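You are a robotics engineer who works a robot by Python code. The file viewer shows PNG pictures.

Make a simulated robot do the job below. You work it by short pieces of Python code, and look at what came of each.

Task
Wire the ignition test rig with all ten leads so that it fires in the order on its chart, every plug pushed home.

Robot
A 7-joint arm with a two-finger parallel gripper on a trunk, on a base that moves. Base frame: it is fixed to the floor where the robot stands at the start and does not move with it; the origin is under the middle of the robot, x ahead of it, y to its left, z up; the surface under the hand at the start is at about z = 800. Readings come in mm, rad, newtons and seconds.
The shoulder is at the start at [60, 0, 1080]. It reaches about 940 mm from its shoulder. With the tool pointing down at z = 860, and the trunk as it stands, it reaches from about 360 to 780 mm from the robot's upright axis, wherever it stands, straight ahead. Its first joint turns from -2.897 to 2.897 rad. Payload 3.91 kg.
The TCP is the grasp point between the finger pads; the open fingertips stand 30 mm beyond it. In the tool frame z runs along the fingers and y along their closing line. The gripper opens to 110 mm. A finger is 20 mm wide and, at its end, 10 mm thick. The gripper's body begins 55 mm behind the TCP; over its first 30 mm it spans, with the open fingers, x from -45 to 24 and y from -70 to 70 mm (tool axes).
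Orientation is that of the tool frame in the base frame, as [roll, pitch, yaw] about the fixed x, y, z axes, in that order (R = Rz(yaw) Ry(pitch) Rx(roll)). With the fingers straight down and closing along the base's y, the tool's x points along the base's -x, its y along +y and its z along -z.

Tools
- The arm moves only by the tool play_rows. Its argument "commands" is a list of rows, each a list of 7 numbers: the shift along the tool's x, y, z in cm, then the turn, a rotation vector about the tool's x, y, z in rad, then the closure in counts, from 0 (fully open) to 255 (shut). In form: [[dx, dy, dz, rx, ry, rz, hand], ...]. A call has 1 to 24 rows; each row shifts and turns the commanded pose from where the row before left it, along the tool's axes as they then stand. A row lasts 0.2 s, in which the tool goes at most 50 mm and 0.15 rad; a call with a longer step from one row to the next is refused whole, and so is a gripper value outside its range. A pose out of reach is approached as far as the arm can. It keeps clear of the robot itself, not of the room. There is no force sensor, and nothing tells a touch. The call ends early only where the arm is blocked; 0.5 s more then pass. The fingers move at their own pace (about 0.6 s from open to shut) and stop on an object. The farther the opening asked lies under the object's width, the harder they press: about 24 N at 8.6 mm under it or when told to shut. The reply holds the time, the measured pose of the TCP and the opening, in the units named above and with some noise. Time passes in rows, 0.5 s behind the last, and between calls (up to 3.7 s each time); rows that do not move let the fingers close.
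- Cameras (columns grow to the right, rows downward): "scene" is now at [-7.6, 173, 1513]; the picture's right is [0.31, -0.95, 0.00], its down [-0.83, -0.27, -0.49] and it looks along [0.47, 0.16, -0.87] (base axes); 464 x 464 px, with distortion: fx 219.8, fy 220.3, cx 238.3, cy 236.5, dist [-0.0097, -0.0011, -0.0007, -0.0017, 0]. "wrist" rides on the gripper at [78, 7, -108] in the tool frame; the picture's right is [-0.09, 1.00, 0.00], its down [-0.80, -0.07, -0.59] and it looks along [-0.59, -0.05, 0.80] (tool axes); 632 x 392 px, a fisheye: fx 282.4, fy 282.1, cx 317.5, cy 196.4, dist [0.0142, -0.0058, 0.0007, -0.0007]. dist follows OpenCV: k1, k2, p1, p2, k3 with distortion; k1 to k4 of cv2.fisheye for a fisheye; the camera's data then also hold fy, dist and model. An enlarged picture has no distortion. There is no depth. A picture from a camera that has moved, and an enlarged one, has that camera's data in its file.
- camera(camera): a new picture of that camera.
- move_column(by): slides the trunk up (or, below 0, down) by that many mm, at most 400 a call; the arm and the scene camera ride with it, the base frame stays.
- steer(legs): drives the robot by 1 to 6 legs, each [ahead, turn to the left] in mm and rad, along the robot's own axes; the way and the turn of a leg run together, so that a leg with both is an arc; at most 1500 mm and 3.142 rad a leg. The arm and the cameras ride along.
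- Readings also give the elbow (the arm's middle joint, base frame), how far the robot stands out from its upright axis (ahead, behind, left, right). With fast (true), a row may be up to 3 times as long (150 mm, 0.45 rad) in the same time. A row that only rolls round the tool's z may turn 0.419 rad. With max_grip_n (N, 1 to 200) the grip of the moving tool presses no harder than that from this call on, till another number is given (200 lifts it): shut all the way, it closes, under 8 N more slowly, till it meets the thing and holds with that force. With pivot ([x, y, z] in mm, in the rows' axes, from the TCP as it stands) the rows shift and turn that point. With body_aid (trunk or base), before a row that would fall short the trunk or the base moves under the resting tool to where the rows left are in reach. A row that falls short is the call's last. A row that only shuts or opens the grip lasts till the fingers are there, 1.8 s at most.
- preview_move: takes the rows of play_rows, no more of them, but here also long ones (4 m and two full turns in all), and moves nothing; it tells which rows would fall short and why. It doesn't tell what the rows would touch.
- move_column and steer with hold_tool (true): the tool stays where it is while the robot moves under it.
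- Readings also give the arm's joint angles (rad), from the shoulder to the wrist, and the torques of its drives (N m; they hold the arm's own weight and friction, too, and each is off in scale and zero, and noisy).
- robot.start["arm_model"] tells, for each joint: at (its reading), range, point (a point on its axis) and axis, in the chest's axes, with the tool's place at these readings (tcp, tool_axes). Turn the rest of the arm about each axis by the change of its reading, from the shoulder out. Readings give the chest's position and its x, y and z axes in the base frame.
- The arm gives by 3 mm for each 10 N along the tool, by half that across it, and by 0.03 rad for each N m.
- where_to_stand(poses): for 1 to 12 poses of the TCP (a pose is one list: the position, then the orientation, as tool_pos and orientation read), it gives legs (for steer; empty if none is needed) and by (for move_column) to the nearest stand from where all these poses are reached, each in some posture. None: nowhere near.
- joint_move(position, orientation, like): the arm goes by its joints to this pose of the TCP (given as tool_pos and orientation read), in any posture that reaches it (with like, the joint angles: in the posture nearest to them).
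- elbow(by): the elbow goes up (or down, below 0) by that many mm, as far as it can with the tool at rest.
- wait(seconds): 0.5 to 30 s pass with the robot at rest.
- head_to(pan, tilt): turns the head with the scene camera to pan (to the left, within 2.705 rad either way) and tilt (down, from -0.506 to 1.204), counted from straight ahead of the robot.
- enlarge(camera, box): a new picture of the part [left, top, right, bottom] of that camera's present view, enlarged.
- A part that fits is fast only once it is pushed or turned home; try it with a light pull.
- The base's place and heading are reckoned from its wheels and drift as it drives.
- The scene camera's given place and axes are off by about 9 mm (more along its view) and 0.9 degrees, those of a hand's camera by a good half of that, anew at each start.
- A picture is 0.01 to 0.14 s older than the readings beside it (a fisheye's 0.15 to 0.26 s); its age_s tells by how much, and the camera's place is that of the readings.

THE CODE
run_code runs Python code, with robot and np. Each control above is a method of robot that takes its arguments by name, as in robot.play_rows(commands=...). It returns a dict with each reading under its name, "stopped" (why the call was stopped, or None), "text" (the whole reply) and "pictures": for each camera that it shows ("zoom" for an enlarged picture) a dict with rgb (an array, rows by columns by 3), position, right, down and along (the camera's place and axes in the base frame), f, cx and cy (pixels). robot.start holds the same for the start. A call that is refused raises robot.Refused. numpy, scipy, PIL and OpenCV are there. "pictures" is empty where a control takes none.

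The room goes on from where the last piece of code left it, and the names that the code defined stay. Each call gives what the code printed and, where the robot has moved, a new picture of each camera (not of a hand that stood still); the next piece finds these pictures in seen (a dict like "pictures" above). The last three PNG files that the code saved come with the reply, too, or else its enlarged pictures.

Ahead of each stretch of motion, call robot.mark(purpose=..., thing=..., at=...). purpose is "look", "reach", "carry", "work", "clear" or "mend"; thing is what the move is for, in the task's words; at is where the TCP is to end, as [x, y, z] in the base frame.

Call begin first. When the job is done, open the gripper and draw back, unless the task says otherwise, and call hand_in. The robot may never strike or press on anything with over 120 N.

Request:
begin()

```text
The code runs in /workdir/runs/start0.
t: 0.0
tool_pos: [446.1, 12.7, 1194.8]
orientation: [3.141, 0.0, -3.141]
width: 110.1
joint angles: [-0.171, 0.005, -0.141, 1.847, 0.0, 1.292, 0.03]
joint torques: [-0.11, -9.07, -0.02, -8.88, 0.09, -0.04, 0.11]
elbow: [100.0, -0.3, 1460.6]
trunk travel left (down, up): [-525.0, 85.0]
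robot x, y, heading: [1.4, -1.2, 0.003]
stands out: [491.0, 250.0, 264.0, 258.0]
chest position: [-0.6, 0.1, 1080.2]
chest axes: [[1.0, 0.0, 0.0], [0.0, 1.0, -0.0001], [0.0, 0.0001, 1.0]]
head pan, tilt: [0.319, 1.054]
at 0 s; pictures: scene, wrist
```

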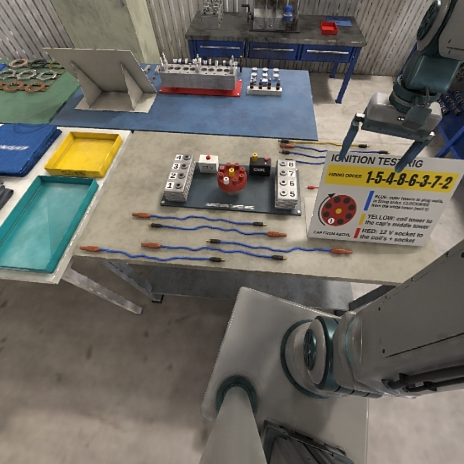

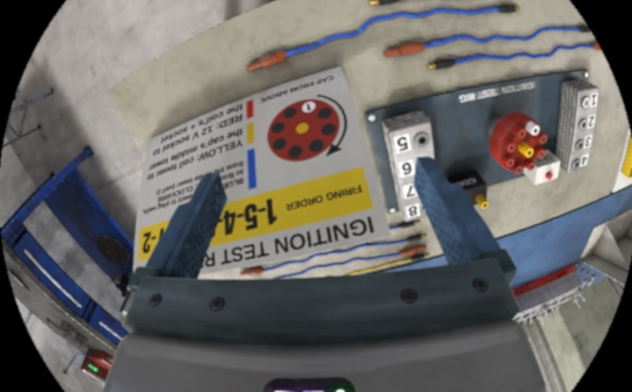

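```python
from PIL import Image
import cv2, json
print({k:v for k,v in robot.start.items() if k not in('pictures',)})
for k,p in robot.start['pictures'].items(): print(k,{a:b for a,b in p.items() if a!='rgb'})
def save(p,name):
    Image.fromarray(p['rgb'] if isinstance(p,dict) else p).save(name)
z1=robot.enlarge(camera='scene',box=[300,140,464,260])['pictures']['zoom']
z2=robot.enlarge(camera='scene',box=[155,130,315,230])['pictures']['zoom']
z3=robot.enlarge(camera='scene',box=[70,190,370,290])['pictures']['zoom']
print({a:b for a,b in z1.items() if a!='rgb'}, z1['rgb'].shape,z2['rgb'].shape,z3['rgb'].shape)
save(z1,'a.png');save(z2,'b.png');save(z3,'c.png')
```

```text
{'stopped': None, 'text': 't: 0.0\ntool_pos: [446.1, 12.7, 1194.8]\norientation: [3.141, 0.0, -3.141]\nwidth: 110.1\njoint angles: [-0.171, 0.005, -0.141, 1.847, 0.0, 1.292, 0.03]\njoint torques: [-0.11, -9.07, -0.02, -8.88, 0.09, -0.04, 0.11]\nelbow: [100.0, -0.3, 1460.6]\ntrunk travel left (down, up): [-525.0, 85.0]\nrobot x, y, heading: [1.4, -1.2, 0.003]\nstands out: [491.0, 250.0, 264.0, 258.0]\nchest position: [-0.6, 0.1, 1080.2]\nchest axes: [[1.0, 0.0, 0.0], [0.0, 1.0, -0.0001], [0.0, 0.0001, 1.0]]\nhead pan, tilt: [0.319, 1.054]', 't': 0.0, 'tool_pos': [446.1, 12.7, 1194.8], 'orientation': [3.141, 0.0, -3.141], 'width': 110.1, 'joint angles': [-0.171, 0.005, -0.141, 1.847, 0.0, 1.292, 0.03], 'joint torques': [-0.11, -9.07, -0.02, -8.88, 0.09, -0.04, 0.11], 'elbow': [100.0, -0.3, 1460.6], 'trunk travel left (down, up)': [-525.0, 85.0], 'robot x, y, heading': [1.4, -1.2, 0.003], 'stands out': [491.0, 250.0, 264.0, 258.0], 'chest position': [-0.6, 0.1, 1080.2], 'chest axes': [[1.0, 0.0, 0.0], [0.0, 1.0, -0.0001], [0.0, 0.0001, 1.0]], 'head pan, tilt': [0.319, 1.054], 'arm_model': {'at': [-0.17139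, 0.00471, -0.14137, 1.84621, 0.0007, 1.29085, 0.02985], 'range': [[-2.86234, 2.86234], [-1.46608, 2.05949], [-2.56563, 2.56563], [0.03491, 2.56563], [-2.86234, 2.86234], [-2.00713, 2.00713], [-3.00197, 3.00197]], 'point': [[60.0, -0.1, -159.9], [60.0, -0.1, 0.1], [60.5, 0.0, 114.1], [99.5, 1.3, 379.9], [217.5, 4.9, 385.3], [446.1, 11.7, 319.5], [446.1, 11.7, 249.5]], 'axis': [[0.0, 0.0001, -1.0], [-0.1706, 0.9853, 0.0001], [0.0046, 0.0007, 1.0], [-0.0301, 0.9995, -0.0006], [0.9606, 0.0288, -0.2764], [-0.03, 0.9996, 0.0], [0.0, 0.0, -1.0]], 'slides': [False, False, False, False, False, False, False], 'tcp': [446.1, 11.8, 114.5], 'tool_axes': [[-1.0, -0.0001, 0.0], [-0.0001, 1.0, 0.0], [0.0, 0.0, -1.0]]}}
scene {'position': array([  -7.6,  173. , 1513. ]), 'right': array([ 3.147e-01, -9.492e-01,  1.000e-04]), 'down': array([-0.8251, -0.2736, -0.4944]), 'along': array([ 0.4693,  0.1555, -0.8693]), 'f': 219.8, 'cx': 238.3, 'cy': 236.5, 'fy': 220.3, 'dist': array([-0.0097, -0.0011, -0.0007, -0.0017,  0.    ]), 'model': 'radial', 'age_s': 0.03}
wrist {'position': array([ 368.8,   18.8, 1303.6]), 'right': array([ 8.770e-02,  9.961e-01, -1.000e-04]), 'down': array([ 0.8008, -0.0704,  0.5947]), 'along': array([ 0.5924, -0.0523, -0.8039]), 'f': 282.4, 'cx': 317.5, 'cy': 196.4, 'fy': 282.1, 'dist': array([ 0.0142, -0.0058,  0.0007, -0.0007]), 'model': 'fisheye', 'age_s': 0.207}
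{'position': array([  -7.6,  173. , 1513. ]), 'right': array([ 3.147e-01, -9.492e-01,  1.000e-04]), 'down': array([-0.8251, -0.2736, -0.4944]), 'along': array([ 0.4693,  0.1555, -0.8693]), 'f': 605.9, 'cx': -170.5, 'cy': 333.6, 'age_s': 0.03} (464, 464, 3) (464, 464, 3) (464, 464, 3)
at 0 s; pictures: a.png, b.png, c.png
```

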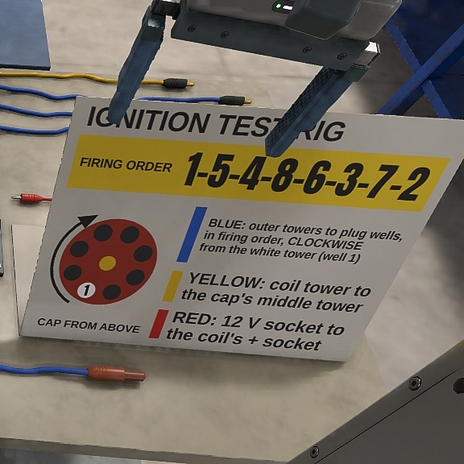

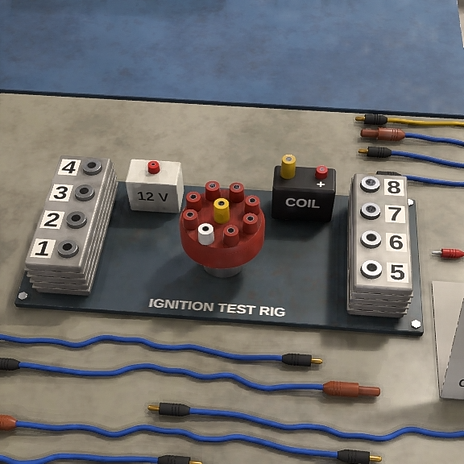

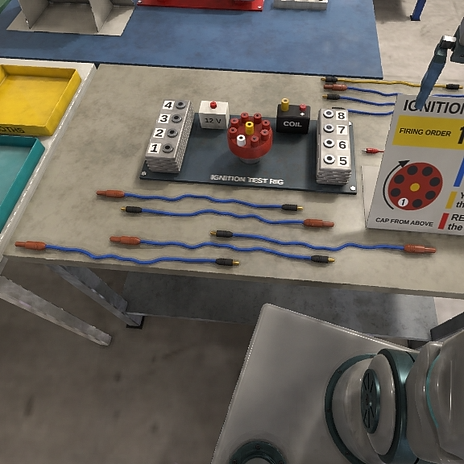

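```python
def zoom(cam,box,name=None,scale=1):
    z=robot.enlarge(camera=cam,box=box)['pictures']['zoom']
    if name:
        im=Image.fromarray(z['rgb'])
        if scale!=1: im=im.resize((int(im.width*scale),int(im.height*scale)),Image.LANCZOS)
        im.save(name)
    return z
z1=zoom('scene',[195,135,275,215],'a.png',2)
z2=zoom('scene',[270,120,400,200],'b.png',2)
z3=zoom('wrist',[220,180,460,300],'c.png',2)
```

```text
at 0 s; pictures: a.png, b.png, c.png
```

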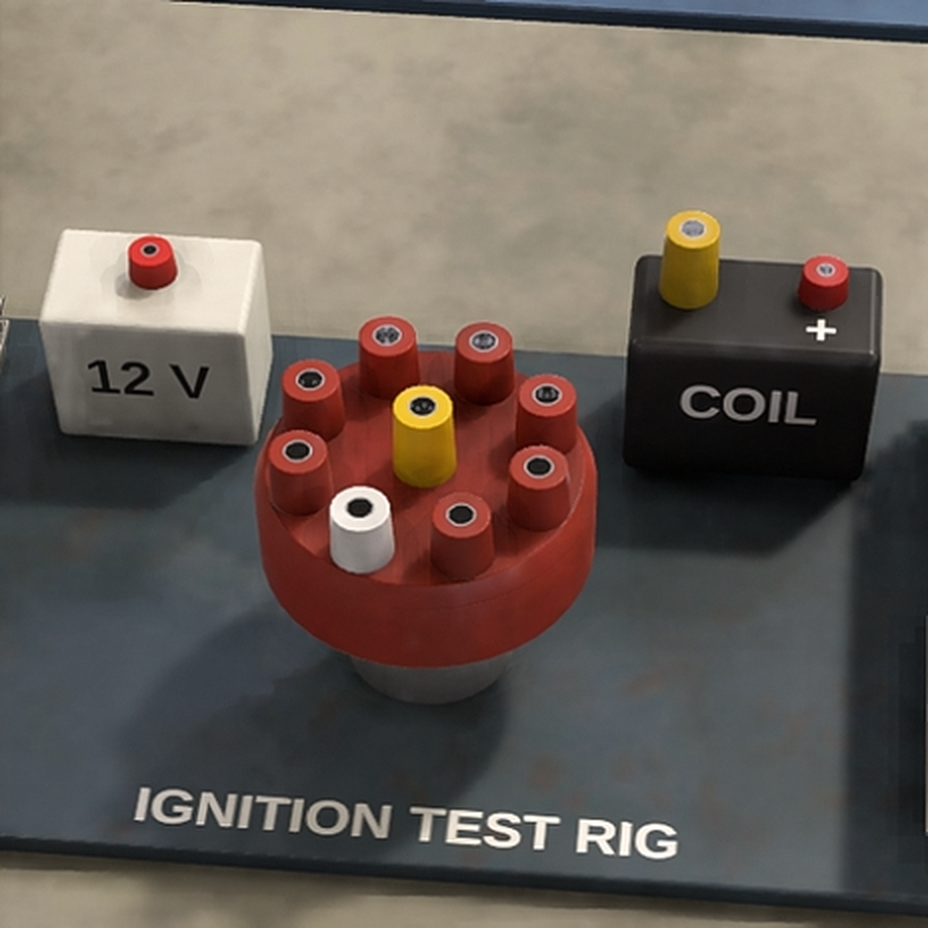

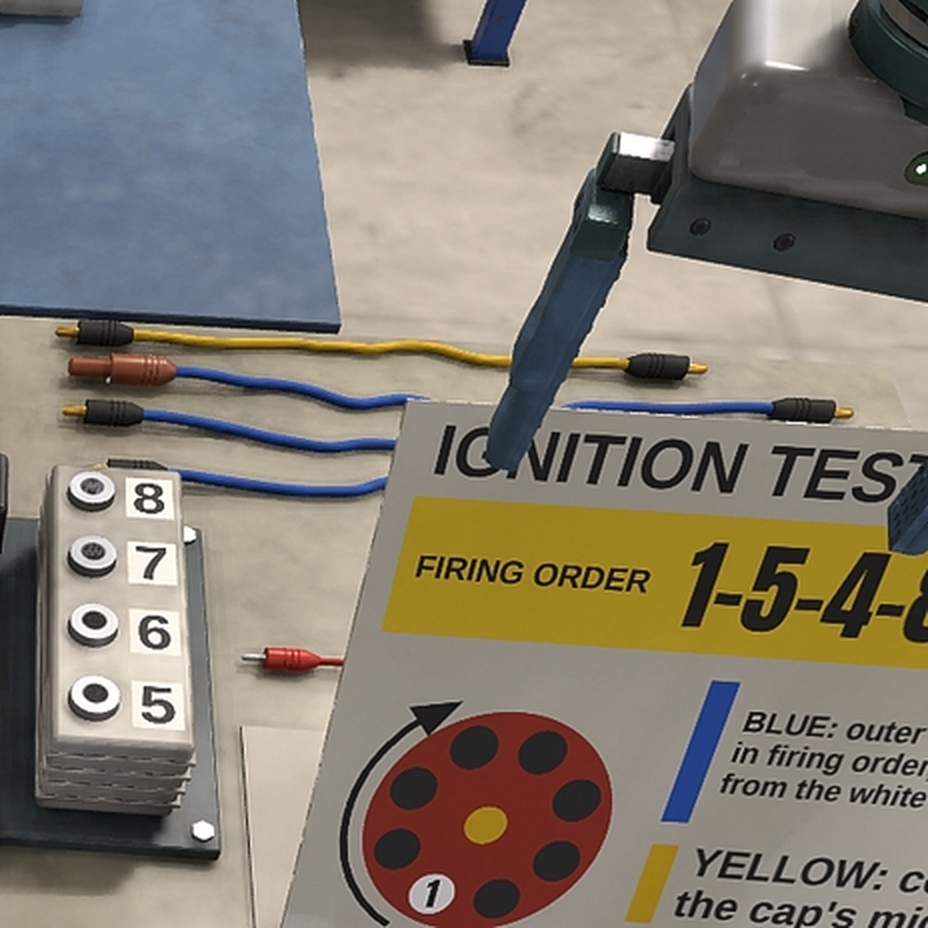

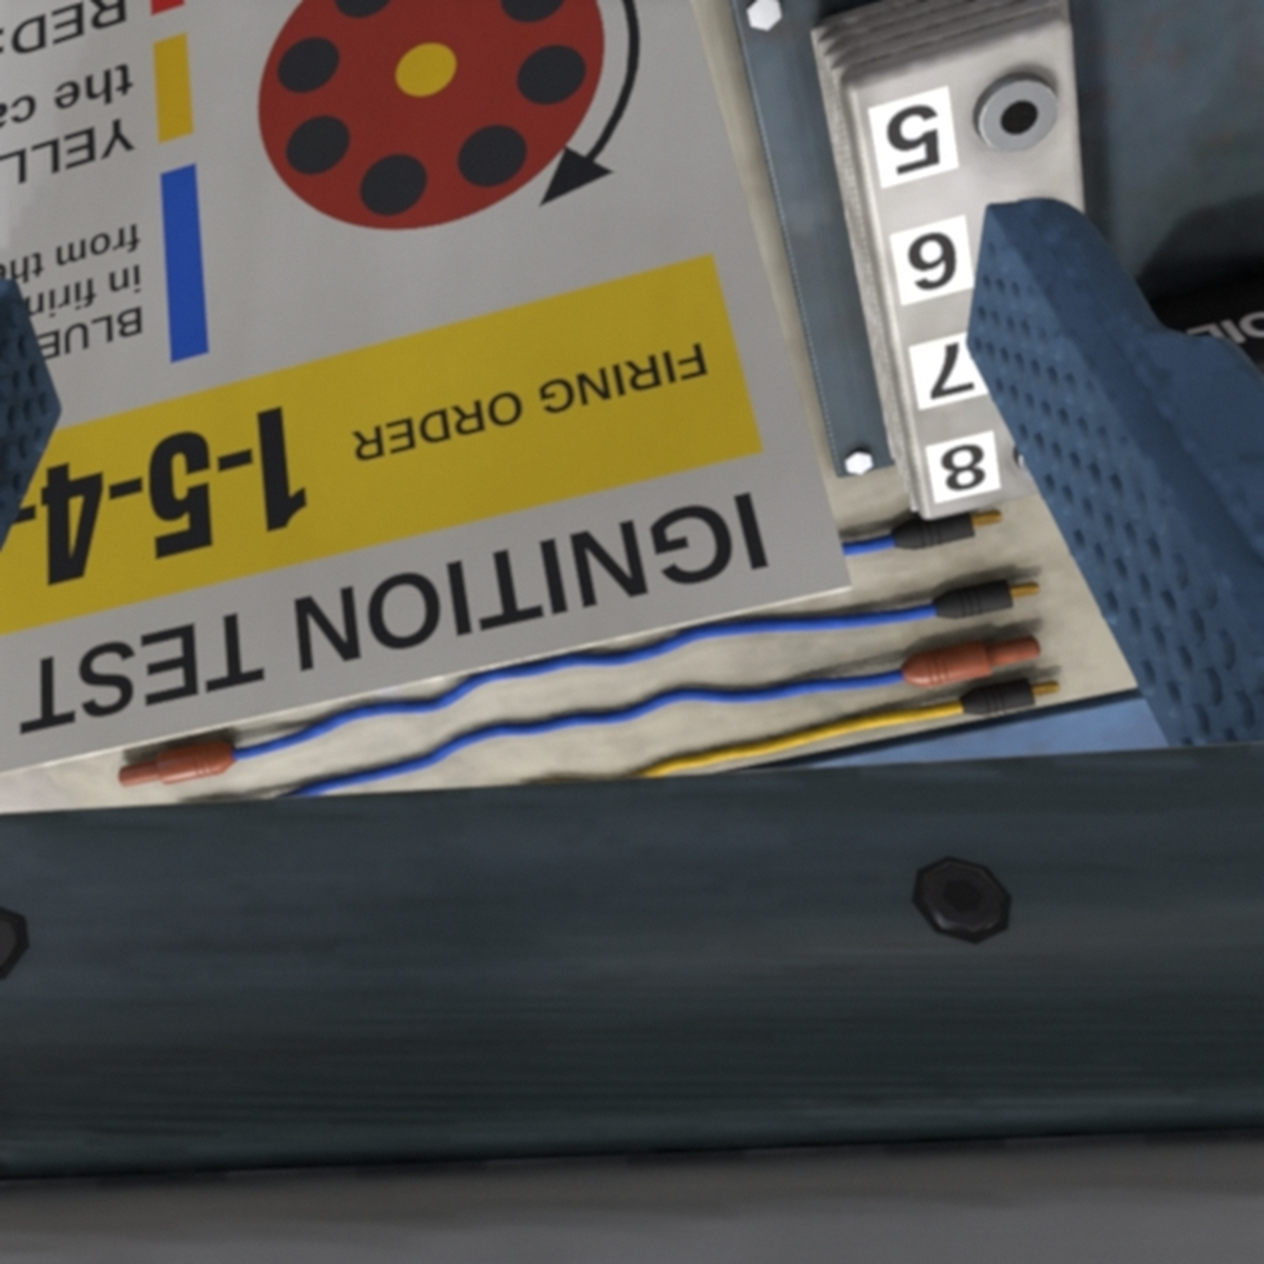

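```python
from scipy.spatial.transform import Rotation as Rot
np.set_printoptions(precision=2,suppress=True,linewidth=160)
def camR(p):
    return np.stack([p['right'],p['down'],p['along']],1)
def ray(p,u,v):
    f=p['f'];fy=p.get('fy',f);K=np.array([[f,0,p['cx']],[0,fy,p['cy']],[0,0,1.]])
    pt=np.array([[[u,v]]],float)
    m=p.get('model')
    if m=='fisheye': xy=cv2.fisheye.undistortPoints(pt,K,np.array(p['dist'],float))[0,0]
    elif m=='radial': xy=cv2.undistortPoints(pt,K,np.array(p['dist'],float))[0,0]
    else: xy=np.array([(u-p['cx'])/f,(v-p['cy'])/fy])
    d=camR(p)@np.array([xy[0],xy[1],1.]);return np.array(p['position'],float),d/np.linalg.norm(d)
def proj(p,X):
    X=np.atleast_2d(np.array(X,float));c=(X-p['position'])@camR(p)
    f=p['f'];fy=p.get('fy',f);K=np.array([[f,0,p['cx']],[0,fy,p['cy']],[0,0,1.]])
    m=p.get('model')
    if m=='fisheye':
        r=np.hypot(c[:,0],c[:,1]);th=np.arctan2(r,c[:,2]);k=p['dist']
        td=th*(1+k[0]*th**2+k[1]*th**4+k[2]*th**6+k[3]*th**8)
        return np.stack([f*td*c[:,0]/r+p['cx'],fy*td*c[:,1]/r+p['cy']],1)
    if m=='radial': return cv2.projectPoints(c.reshape(-1,1,3),np.zeros(3),np.zeros(3),K,np.array(p['dist'],float))[0][:,0]
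    return np.stack([f*c[:,0]/c[:,2]+p['cx'],fy*c[:,1]/c[:,2]+p['cy']],1)
def onz(p,u,v,z):
    o,d=ray(p,u,v);return o+d*(z-o[2])/d[2]
def tri(rays):
    A=np.zeros((3,3));b=np.zeros(3)
    for o,d in rays:
        M=np.eye(3)-np.outer(d,d);A+=M;b+=M@o
    X=np.linalg.solve(A,b)
    return X,[float(np.linalg.norm(np.cross(X-o,d))) for o,d in rays]
S0=robot.start['pictures']['scene'];W0=robot.start['pictures']['wrist']
zcap=z1; zright=z2; zw=z3
for n,a,b in [('well5',(94,693),(1018,116)),('boltFR',(203,830),(764,12)),('boltBR',(188,535),(859,462)),('pin2',(64,411),(1037,589)),('boot',(69,367),(1039,648)),('ypin',(57,332),(1058,686))]:
    print(n,tri([ray(z2,a[0]/2-.25,a[1]/2-.25),ray(z3,b[0]/2-.25,b[1]/2-.25)]))
z4=zoom('wrist',[470,60,610,200],'a.png',1.5)
z5=zoom('wrist',[230,0,430,100],'b.png',1.5)
z6=zoom('scene',[150,140,220,210],'c.png',2)
```

```text
well5 (array([586.61, 187.01, 860.7 ]), [0.46641572758420136, 0.4664157275842325])
boltFR (array([566.08, 106.61, 794.45]), [0.09339939510267568, 0.09339939510267063])
boltBR (array([801.05, 160.24, 791.86]), [1.7495491164772172, 1.7495491164772186])
pin2 (array([904.79, 265.22, 783.6 ]), [3.4010493780118627, 3.4010493780118844])
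boot (array([948.53, 272.01, 786.21]), [3.9103008456909487, 3.910300845690906])
ypin (array([983.41, 288.66, 785.4 ]), [3.4554641818094614, 3.455464181809566])
at 0 s; pictures: a.png, b.png, c.png
```

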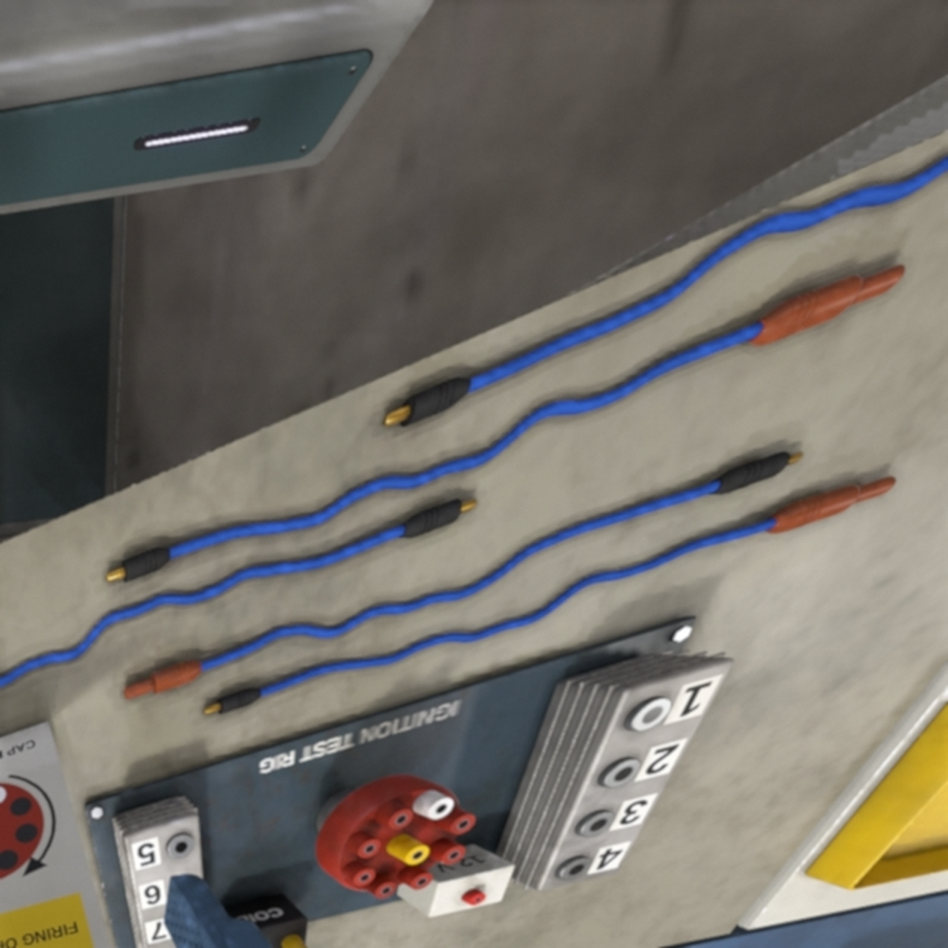

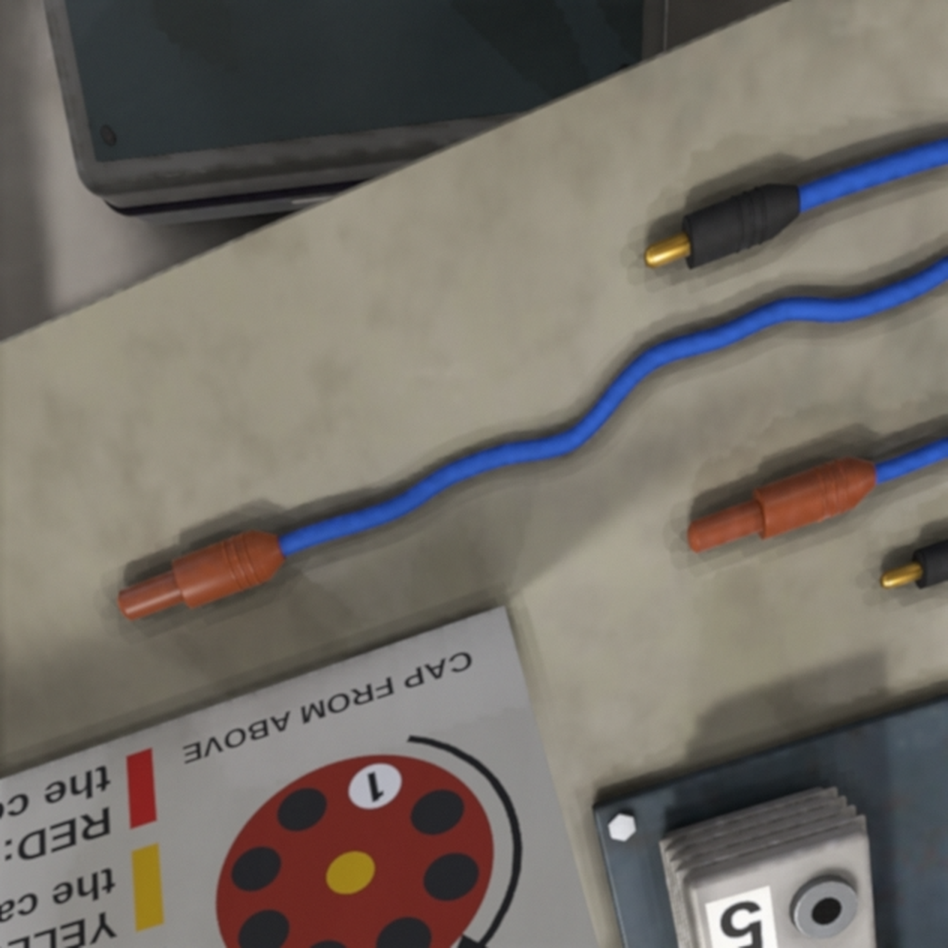

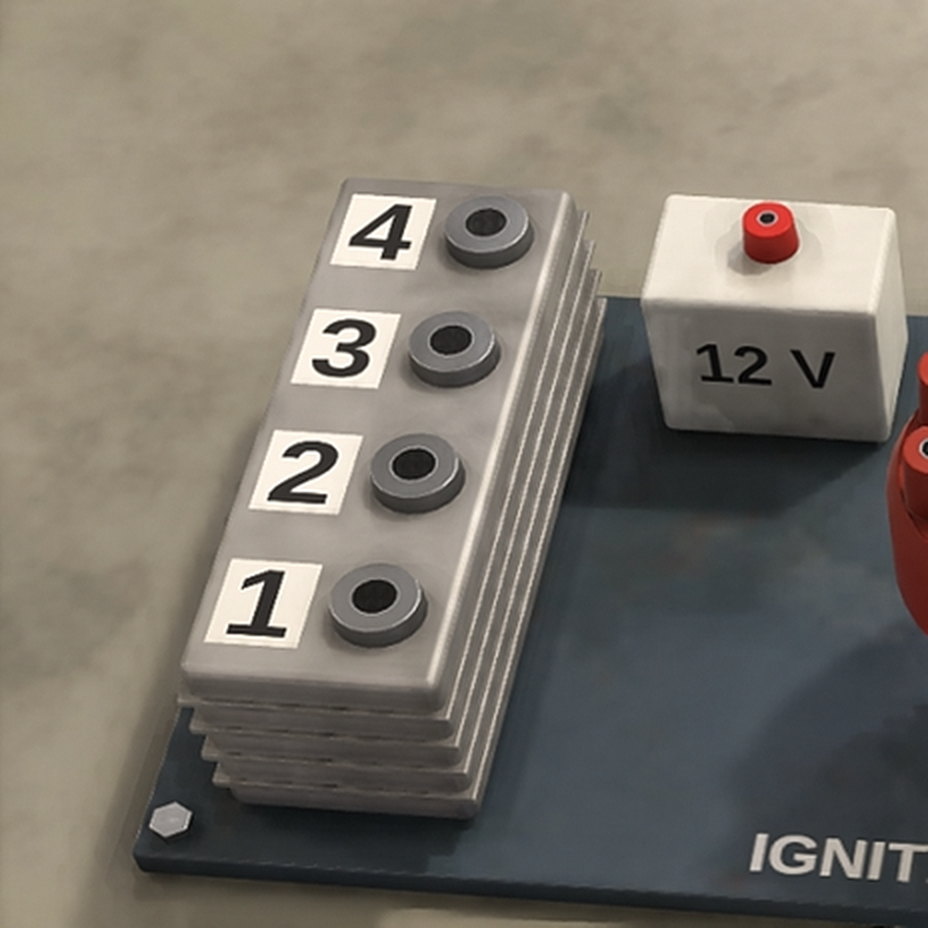

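```python
z7=zoom('wrist',[490,110,560,185],'a.png',1.5)
z8=zoom('wrist',[550,70,610,175],'b.png',1.5)
z9=zoom('scene',[70,190,230,280],'c.png',2)
for z in(z7,z8,z9):print({a:b for a,b in z.items() if a!='rgb'},z['rgb'].shape)
```

```text
{'position': array([ 368.8,   18.8, 1303.6]), 'right': array([ 0.09,  1.  , -0.  ]), 'down': array([ 0.8 , -0.07,  0.59]), 'along': array([ 0.59, -0.05, -0.8 ]), 'f': 1259.5, 'cx': -877.5, 'cy': 614.2, 'age_s': 0.207} (632, 632, 3)
{'position': array([ 368.8,   18.8, 1303.6]), 'right': array([ 0.09,  1.  , -0.  ]), 'down': array([ 0.8 , -0.07,  0.59]), 'along': array([ 0.59, -0.05, -0.8 ]), 'f': 767.9, 'cx': -821.2, 'cy': 667.9, 'age_s': 0.207} (632, 632, 3)
{'position': array([  -7.6,  173. , 1513. ]), 'right': array([ 0.31, -0.95,  0.  ]), 'down': array([-0.83, -0.27, -0.49]), 'along': array([ 0.47,  0.16, -0.87]), 'f': 635.7, 'cx': 487.9, 'cy': 235.9, 'age_s': 0.03} (464, 464, 3)
at 0 s; pictures: a.png, b.png, c.png
```

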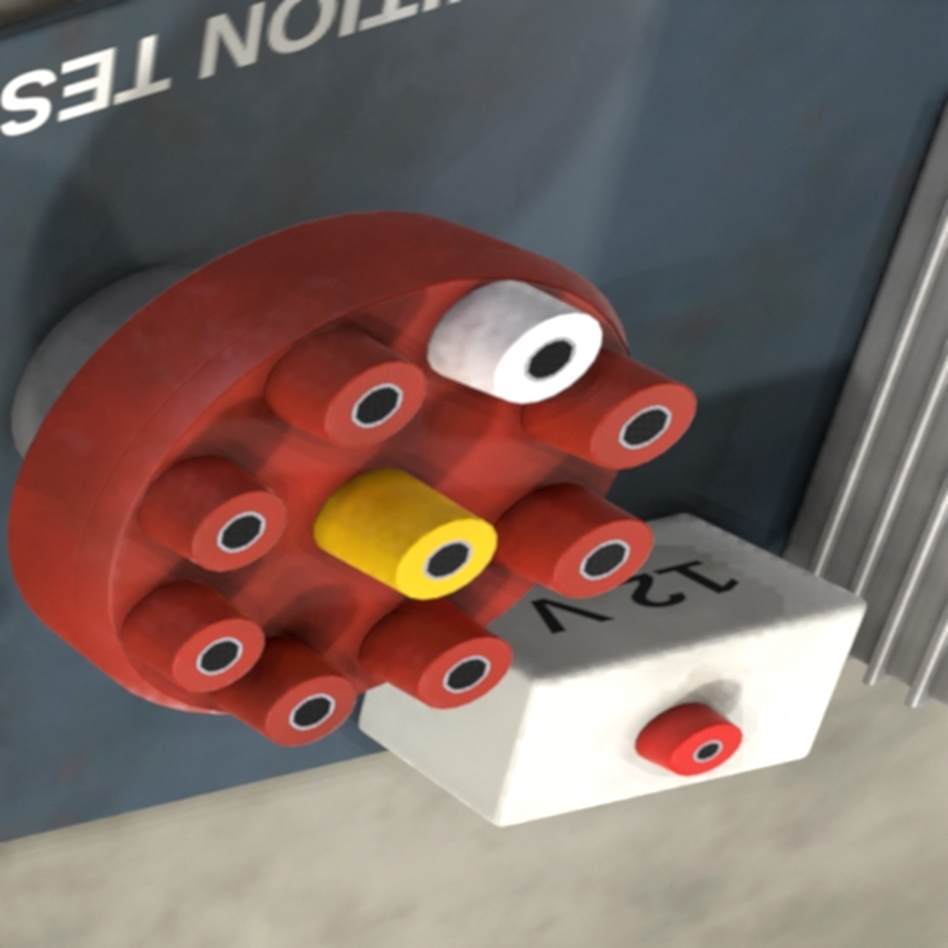

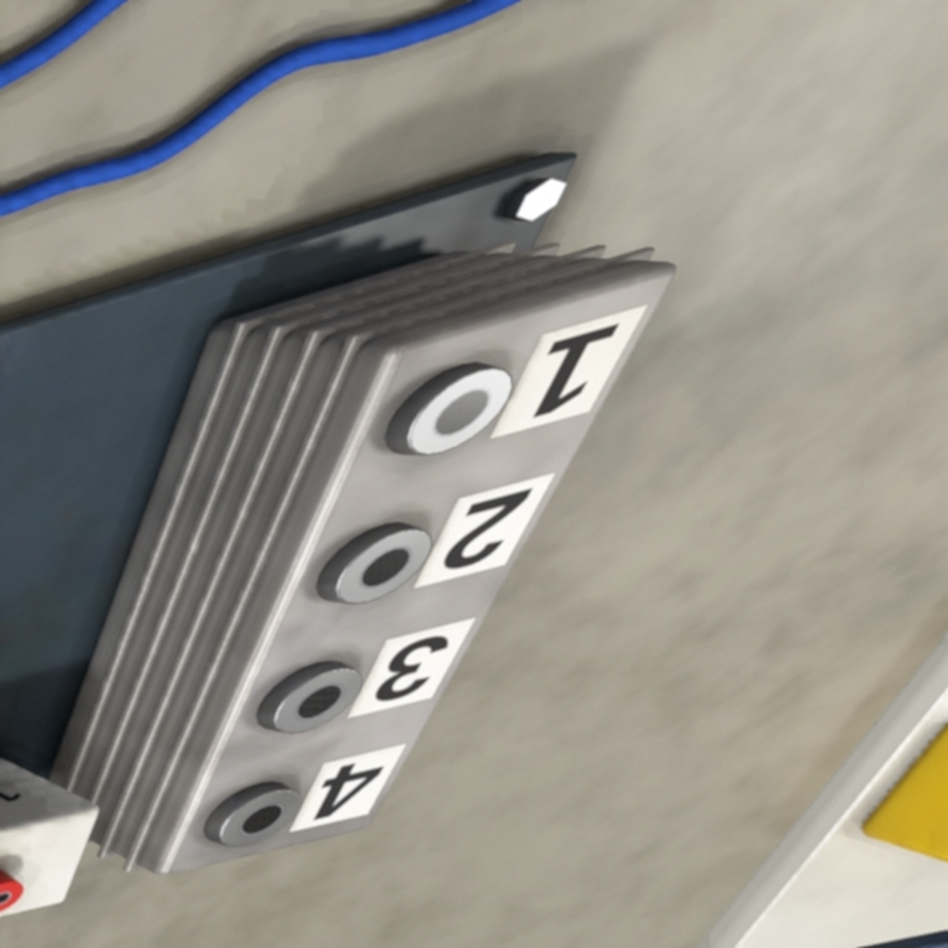

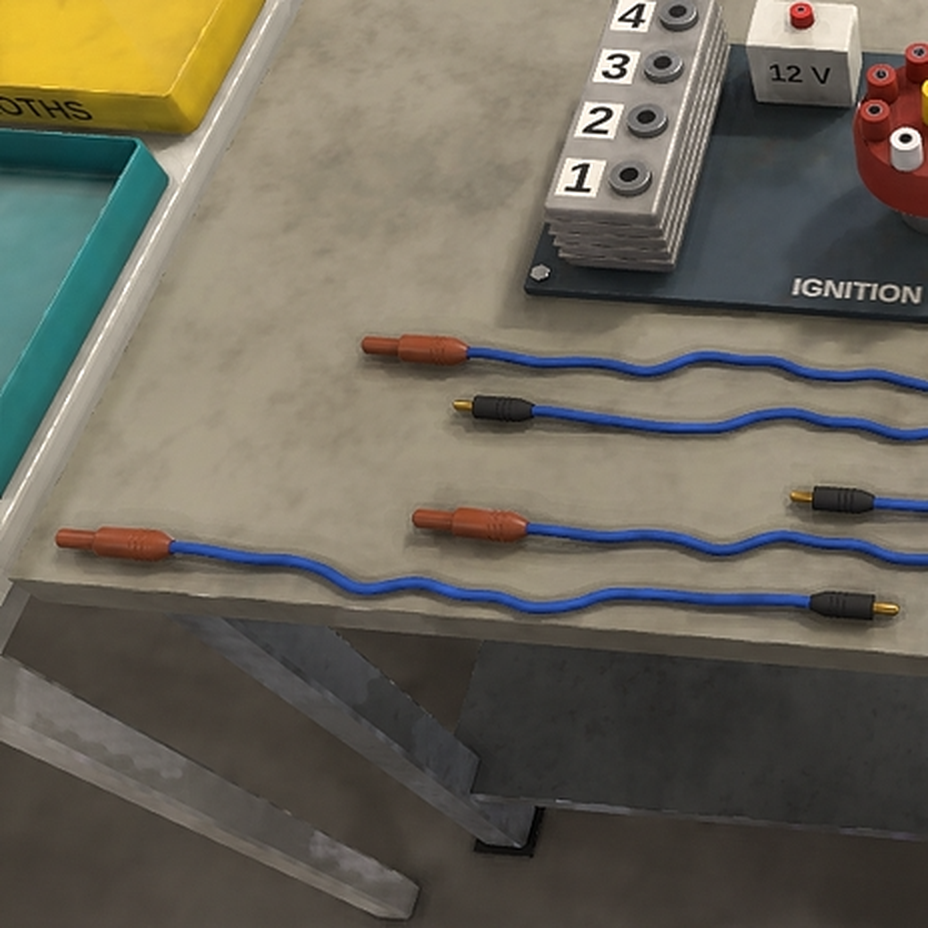

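```python
def R_(z,uv,s): return ray(z,(uv[0]+.5)/s-.5,(uv[1]+.5)/s-.5)
obs0={
 'T0':[(z1,(360,507),2),(z7,(549,358),1.5)],
 'T1':[(z1,(297,451),2),(z7,(644,427),1.5)],
 'T2':[(z1,(310,379),2),(z7,(604,560),1.5)],
 'T3':[(z1,(387,335),2),(z7,(466,674),1.5)],
 'T4':[(z1,(484,341),2),(z7,(312,712),1.5)],
 'T5':[(z1,(547,393),2),(z7,(218,657),1.5)],
 'T6':[(z1,(539,466),2),(z7,(241,533),1.5)],
 'T7':[(z1,(461,514),2),(z7,(377,405),1.5)],
 'TC':[(z1,(423,405),2),(z7,(448,561),1.5)],
 'V12':[(z1,(150,249),2),(z7,(708,750),1.5)],
 'W1':[(z6,(373,595),2),(z8,(461,410),1.5)],
 'W2':[(z6,(412,464),2),(z8,(385,567),1.5)],
 'W3':[(z6,(450,340),2),(z8,(320,702),1.5)],
 'W4':[(z6,(484,223),2),(z8,(262,818),1.5)],
 'W5':[(z2,(94,693),2),(z3,(1018,116),2)],
 'bFL':[(z6,(170,819),2),(z8,(540,199),1.5)],
 'bFR':[(z2,(203,830),2),(z3,(764,12),2)],
 'bBR':[(z2,(188,535),2),(z3,(859,462),2)],
 'p5':[(z9,(898,609),2),(z4,(386,419),1.5)],
 'p3':[(z9,(790,496),2),(z4,(475,505),1.5)],
 'p2':[(z9,(453,406),2),(z4,(802,456),1.5)],
 'b1':[(z9,(362,344),2),(z4,(894,483),1.5)],
 'b4':[(z9,(413,519),2),(z4,(903,271),1.5)],
}
P0={}
for k,v in obs0.items():
    X,e=tri([R_(*o) for o in v]);P0[k]=X;print(k,X,round(e[0],1))
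for k in range(8): print(np.linalg.norm(P0[f'T{k}']-P0[f'T{(k+1)%8}']),np.linalg.norm((P0[f'T{k}']-P0['TC'])[:2]))
z10=zoom('scene',[200,200,360,290],'a.png',2)
```

```text
T0 [546.87 405.57 902.64] 2.0
T1 [564.82 434.25 902.13] 2.3
T2 [597.45 441.79 902.19] 2.4
T3 [625.92 424.41 901.83] 2.5
T4 [633.71 392.15 901.69] 2.5
T5 [616.73 364.14 901.32] 2.1
T6 [583.7  356.38 901.67] 2.2
T7 [554.72 373.62 902.21] 2.0
TC [590.39 398.85 909.71] 2.3
V12 [679.98 538.42 864.22] 2.7
W1 [489.15 585.78 866.98] 1.9
W2 [542.24 598.94 866.18] 2.5
W3 [594.77 611.04 866.38] 3.0
W4 [647.26 623.84 865.76] 2.9
W5 [586.61 187.01 860.7 ] 0.5
bFL [437.13 647.42 800.22] 2.2
bFR [566.08 106.61 794.45] 0.1
bBR [801.05 160.24 791.86] 1.7
p5 [273.41 316.86 796.33] 0.6
p3 [328.17 411.88 792.77] 1.9
p2 [321.13 653.39 794.03] 2.9
b1 [344.19 735.25 799.05] 3.2
b4 [235.13 630.33 799.78] 2.6
33.83354940000636 44.02838999880706
33.4899992407861 43.661712556156395
33.3574122675733 43.51101994985239
33.186982652163245 43.771439228877135
32.756646248951505 43.83740991488249
33.926155338160534 43.57844494458059
33.72243260939536 42.99609216315411
32.906730654309975 43.68613948153506
at 0 s; pictures: a.png
```

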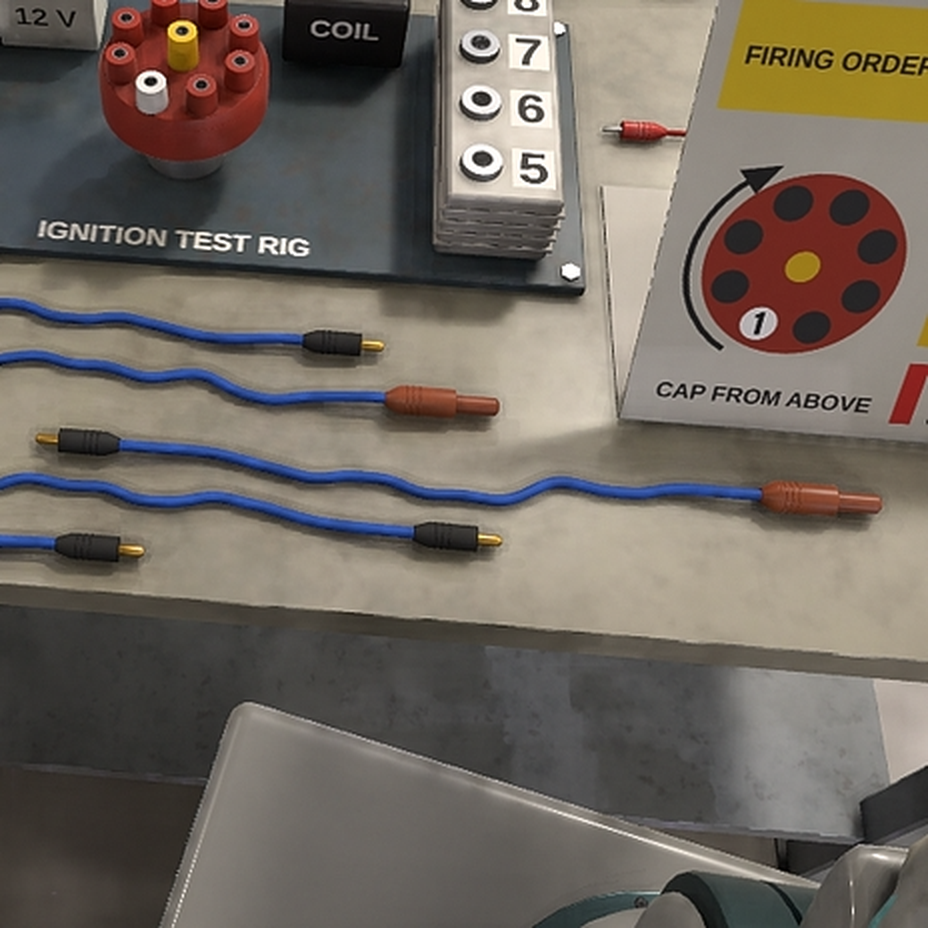

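```python
zs1=zoom('scene',[300,140,464,260])
zw_a=zoom('wrist',[100,50,400,300],'b.png',1.5)
robot.mark(purpose='look',thing='table end and floor beside it',at=[446,13,1195])
r=robot.head_to(pan=-0.5,tilt=0.95)
print(r['text'])
S1=robot.camera(camera='scene')['pictures']['scene']
Image.fromarray(S1['rgb']).resize((928,928),Image.LANCZOS).save('a.png')
```

```text
t: 1.6
tool_pos: [446.1, 12.6, 1194.8]
orientation: [3.141, 0.0, -3.141]
width: 110.1
joint angles: [-0.171, 0.005, -0.141, 1.847, 0.0, 1.292, 0.03]
joint torques: [-0.16, -9.09, 0.02, -8.67, 0.05, 0.02, 0.05]
elbow: [100.0, -0.3, 1460.6]
trunk travel left (down, up): [-525.0, 85.0]
robot x, y, heading: [1.4, -1.2, 0.003]
stands out: [491.0, 250.0, 258.0, 258.0]
chest position: [-0.6, 0.1, 1080.2]
chest axes: [[1.0, 0.0, 0.0], [0.0, 1.0, -0.0001], [0.0, 0.0001, 1.0]]
head pan, tilt: [-0.499, 0.949]
at 2 s; pictures: scene, wrist, b.png, a.png
```

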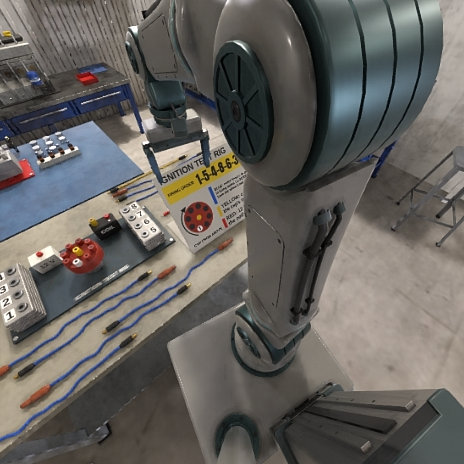

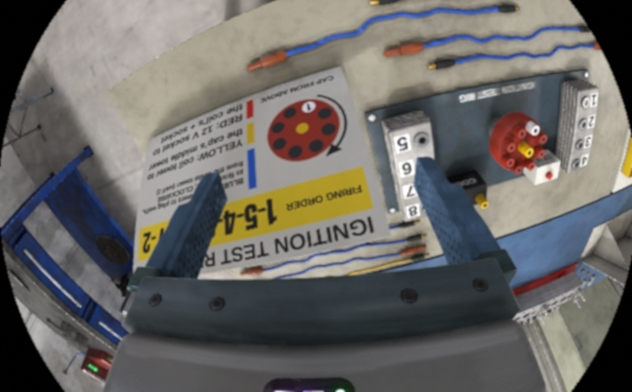

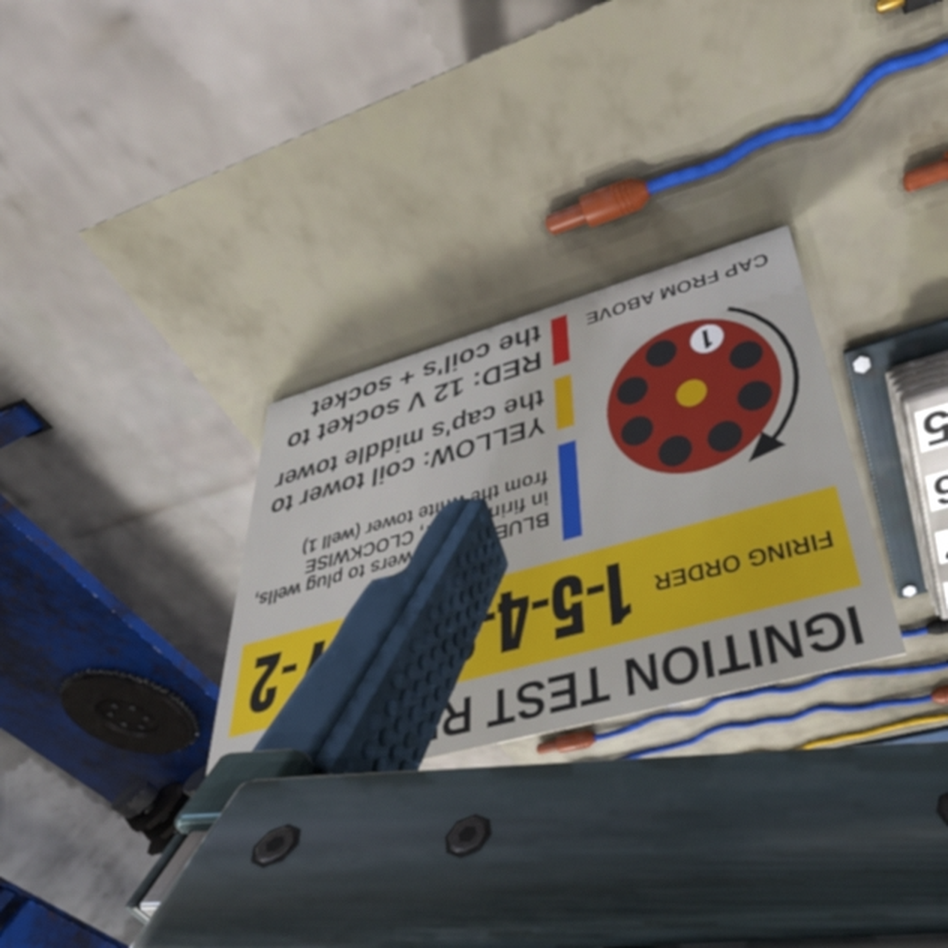

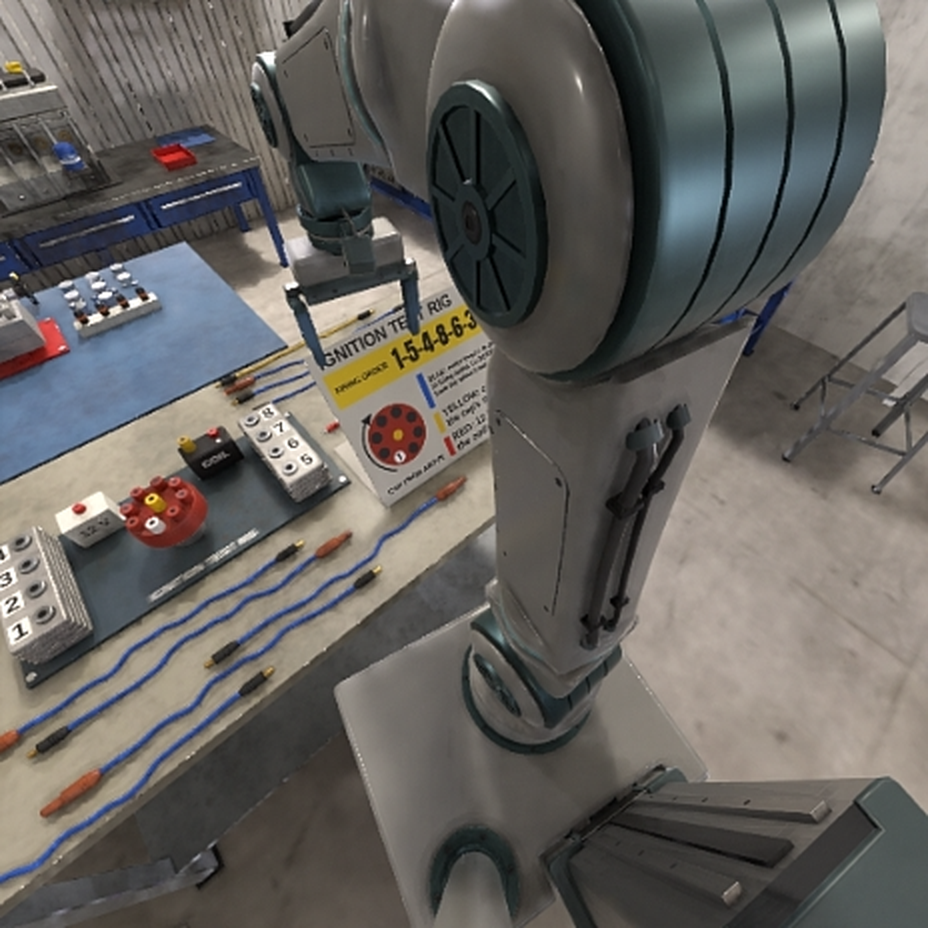

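```python
zsig=zs1
for k,v in {'signTL':[(zsig,(76,97),1),(zw_a,(905,653),1.5)],'signBL':[(zsig,(20,336),1),(zw_a,(789,226),1.5)],'signBR':[(zsig,(349,361),1),(zw_a,(269,403),1.5)]}.items():
    X,e=tri([R_(*o) for o in v]);P0[k]=X;print(k,X,e)
ang=np.arctan2(*(P0['W4']-P0['W1'])[[1,0]]);print(ang)
U=np.array([np.cos(ang),np.sin(ang),0]);V=np.array([-np.sin(ang),np.cos(ang),0]);Z=np.array([0,0,1.])
def uv(X): X=np.array(X);return np.array([X@U,X@V,X[2]])
def xy(u,v,z): return u*U+v*V+z*Z
def ONZ(z,p,s,h):
    o,d=R_(z,p,s);return o+d*(h-o[2])/d[2]
for k in P0: print(k,uv(P0[k]))
print('corner FR',uv(ONZ(zw_a,(80,231),1.5,790)))
print('corner FL',uv(ONZ(z9,(8,578),2,790)))
print('front edge',uv(ONZ(z10,(928,662),2,790)))
print('sign base back L',uv(ONZ(z10,(601,186),2,790)))
print('red pin',uv(ONZ(z10,(603,130),2,794)),uv(ONZ(z10,(668,132),2,794)))
for n,z,p in [('L1 boot',z9,(362,344)),('L1 pin',z10,(384,346)),('L2 pin',z9,(453,406)),('L2 boot',z10,(499,406)),('L3 pin',z10,(35,438)),('L3 boot',z10,(882,504)),('L4 boot',z9,(413,519)),('L4 pin',z10,(502,541)),('L5 boot',z9,(55,538)),('L5 pin',z10,(145,551)),
  ('Y l',z2,(57,332)),('Y r',z2,(708,369)),('L8 boot',z2,(69,367)),('L8 pin',z2,(853,413)),('L7 pin',z2,(64,411)),('L6 pin',z2,(90,464)),('back edge',z2,(340,333)),('back edge',z2,(890,360))]:
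    print(n,uv(ONZ(z,p,2,798)))
print('L7 boot',uv(ONZ(z3,(120,775),2,798)))
print('trunk corner',ONZ(z10,(240,703),2,900))
am=robot.start['arm_model']
AX=np.array(am['axis']);AX/=np.linalg.norm(AX,axis=1)[:,None];PT=np.array(am['point']);Q0=np.array(am['at']);QR=np.array(am['range'])
T0=np.eye(4);T0[:3,:3]=np.array(am['tool_axes']).T;T0[:3,3]=am['tcp']
def fk_all(q):
    M=np.eye(4);out=[]
    for i in range(7):
        out.append((M[:3,:3]@PT[i]+M[:3,3],M[:3,:3]@AX[i]))
        Rm=Rot.from_rotvec(AX[i]*(q[i]-Q0[i])).as_matrix();A=np.eye(4);A[:3,:3]=Rm;A[:3,3]=PT[i]-Rm@PT[i];M=M@A
    return M@T0,out
print(fk_all(np.zeros(7)))
```

```text
signTL [ 623.79   88.9  1050.78] [1.8598792717691668, 1.859879271769113]
signBL [464.13  53.27 786.  ] [0.5176002311759088, 0.5176002311759546]
signBR [ 553.93 -364.84  800.65] [1.559392806385648, 1.5593928063856592]
0.23618718345221784
T0 [626.59 266.35 902.64]
T1 [650.75 290.03 902.13]
T2 [684.24 289.72 902.19]
T3 [707.86 266.16 901.83]
T4 [707.88 232.98 901.69]
T5 [684.81 209.72 901.32]
T6 [650.89 209.9  901.67]
T7 [626.75 233.44 902.21]
TC [667.33 249.63 909.71]
V12 [787.09 364.36 864.22]
W1 [612.64 455.06 866.98]
W2 [667.34 455.43 866.18]
W3 [721.24 454.9  866.38]
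W4 [775.27 455.06 865.76]
W5 [614.08  44.55 860.7 ]
bFL [576.49 527.16 800.22]
bFR [575.31 -28.81 794.45]
bBR [816.3  -31.65 791.86]
p5 [339.96 244.09 796.33]
p3 [415.44 323.66 792.77]
p2 [465.1  560.11 794.03]
b1 [506.68 634.3  799.05]
b4 [376.1  557.81 799.78]
signTL [ 627.27  -59.53 1050.78]
signBL [463.71 -56.82 786.  ]
signBR [ 453.18 -484.33  800.65]
corner FR [ 307.49 -530.46  790.  ]
corner FL [316.41 800.66 790.  ]
front edge [ 310.47 -225.45  790.  ]
sign base back L [657.72 -56.   790.  ]
red pin [708.54 -59.66 794.  ] [ 710.63 -107.91  794.  ]
L1 boot [503.87 632.59 798.  ]
L1 pin [500.14  99.94 798.  ]
L2 pin [459.7 555.9 798. ]
L2 boot [459.97  24.37 798.  ]
L3 pin [411.13 321.71 798.  ]
L3 boot [ 409.03 -211.95  798.  ]
L4 boot [374.43 556.83 798.  ]
L4 pin [363.89  24.83 798.  ]
L5 boot [342.39 776.93 798.  ]
L5 pin [338.89 242.43 798.  ]
Y l [1000.82   52.7   798.  ]
Y r [ 999.34 -398.04  798.  ]
L8 boot [964.13  44.57 798.  ]
L8 pin [ 961.67 -486.83  798.  ]
L7 pin [918.58  48.38 798.  ]
L6 pin [867.94  31.55 798.  ]
back edge [1016.55 -146.78  798.  ]
back edge [1019.65 -526.68  798.  ]
L7 boot [ 914.97 -494.08  798.  ]
trunk corner [171.22 222.52 900.  ]
(array([[  1.  ,  -0.  ,  -0.  ,  59.93],
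       [  0.  ,   1.  ,   0.  ,  -0.06],
       [  0.  ,  -0.  ,   1.  , 935.02],
       [  0.  ,   0.  ,   0.  ,   1.  ]]), [(array([  60. ,   -0.1, -159.9]), array([ 0.,  0., -1.])), (array([60. , -0.1,  0.1]), array([-0.,  1.,  0.])), (array([ 59.98,  -0.09, 114.1 ]), array([-0., -0.,  1.])), (array([ 97.76,  -0.13, 380.08]), array([-0.,  1.,  0.])), (array([ 59.94,  -0.1 , 492.04]), array([-0., -0.,  1.])), (array([ 59.95,  -0.16, 730.02]), array([ 0.,  1., -0.])), (array([ 59.94,  -0.16, 800.02]), array([-0.,  0.,  1.]))])
at 2 s; pictures: none, as the robot has not moved
```

```python
print('leg foot',uv(ONZ(z9,(505,845),2,0)))
for h in (100,150,200,250,300): print(h,'shelf',uv(ONZ(z9,(475,795),2,h)),uv(ONZ(z10,(860,840),2,h)))
print('blue foot',uv(ONZ(zw_a,(40,420),1.5,0)))
for p in [(5,235),(45,180),(130,300),(60,335),(20,100),(50,92),(100,370)]: print(p,uv(onz(W0,*p,0)))
print('stool',uv(onz(S1,394,229,0)),uv(onz(S1,438,245,0)),uv(onz(S1,398,203,0)),'blue',uv(onz(S1,374,175,0)))
TH=np.radians(45)
def pickR(a,th=None):
    th=TH if th is None else th
    a=np.array(a,float);a=a/np.linalg.norm(a);n=Z-a*(a@Z);n/=np.linalg.norm(n)
    z=np.sin(th)*a-np.cos(th)*n;x=np.cos(th)*a+np.sin(th)*n
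    return np.stack([x,np.cross(z,x),z],1)
def hd(az): return np.cos(az)*U+np.sin(az)*V
def insR(az,th=None):
    th=TH if th is None else th
    h=hd(az);z=np.cos(th)*h-np.sin(th)*Z;x=-np.sin(th)*h-np.cos(th)*Z
    return np.stack([x,np.cross(z,x),z],1)
def rpy(Rm): return Rot.from_matrix(Rm).as_euler('xyz')
def pose6(tip,Rm): return [float(x) for x in list(tip-30*Rm[:,2])+list(rpy(Rm))]
for n,p,Rm in [('Yl',xy(1000,20,803),pickR(V)),('L8',xy(964,0,803),pickR(V)),('L7',xy(918,15,803),pickR(V)),('L6',xy(868,0,803),pickR(V)),('red',xy(709,-85,803),pickR(V)),('Yr',xy(1000,-365,803),pickR(-V)),('Ydown',xy(1000,20,803),pickR(V,0))]:
    r=robot.where_to_stand(poses=[pose6(p,Rm)]);print(n,r['text'])
za=zoom('wrist',[0,60,200,330],'a.png',1.5)
```

```text
leg foot [342.85 750.82   0.  ]
100 shelf [373.6 760.5 100. ] [ 366.73 -492.05  100.  ]
150 shelf [361.55 739.61 150.  ] [ 354.92 -468.63  150.  ]
200 shelf [349.5  718.71 200.  ] [ 343.12 -445.2   200.  ]
250 shelf [337.46 697.81 250.  ] [ 331.31 -421.77  250.  ]
300 shelf [325.41 676.92 300.  ] [ 319.51 -398.35  300.  ]
blue foot [  473.83 -1637.71     0.  ]
(5, 235) [  601.51 -4279.94     0.  ]
(45, 180) [  432.58 -2379.78     0.  ]
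(130, 300) [ 1947.63 -2718.74     0.  ]
(60, 335) [ 3062.52 -6915.01     0.  ]
(20, 100) [ -184.94 -2085.01     0.  ]
(50, 92) [  -31.22 -1707.54     0.  ]
(100, 370) [ 5002.63 -7925.89     0.  ]
stool [  -33.22 -1689.97     0.  ] [ -363.36 -1803.21     0.  ] [   85.86 -2027.63     0.  ] blue [  448.38 -2242.4      0.  ]
Yl legs: None
by: None
L8 legs: None
by: None
L7 legs: None
by: None
L6 legs: None
by: None
red legs: [[0.0, -0.785], [106.1, 0.0], [0.0, 1.047]]
by: -100.0
Yr legs: [[0.0, -0.436], [1241.5, 0.0], [0.0, 0.698]]
by: 0.0
Ydown legs: None
by: None
at 2 s; pictures: scene, wrist, a.png
```

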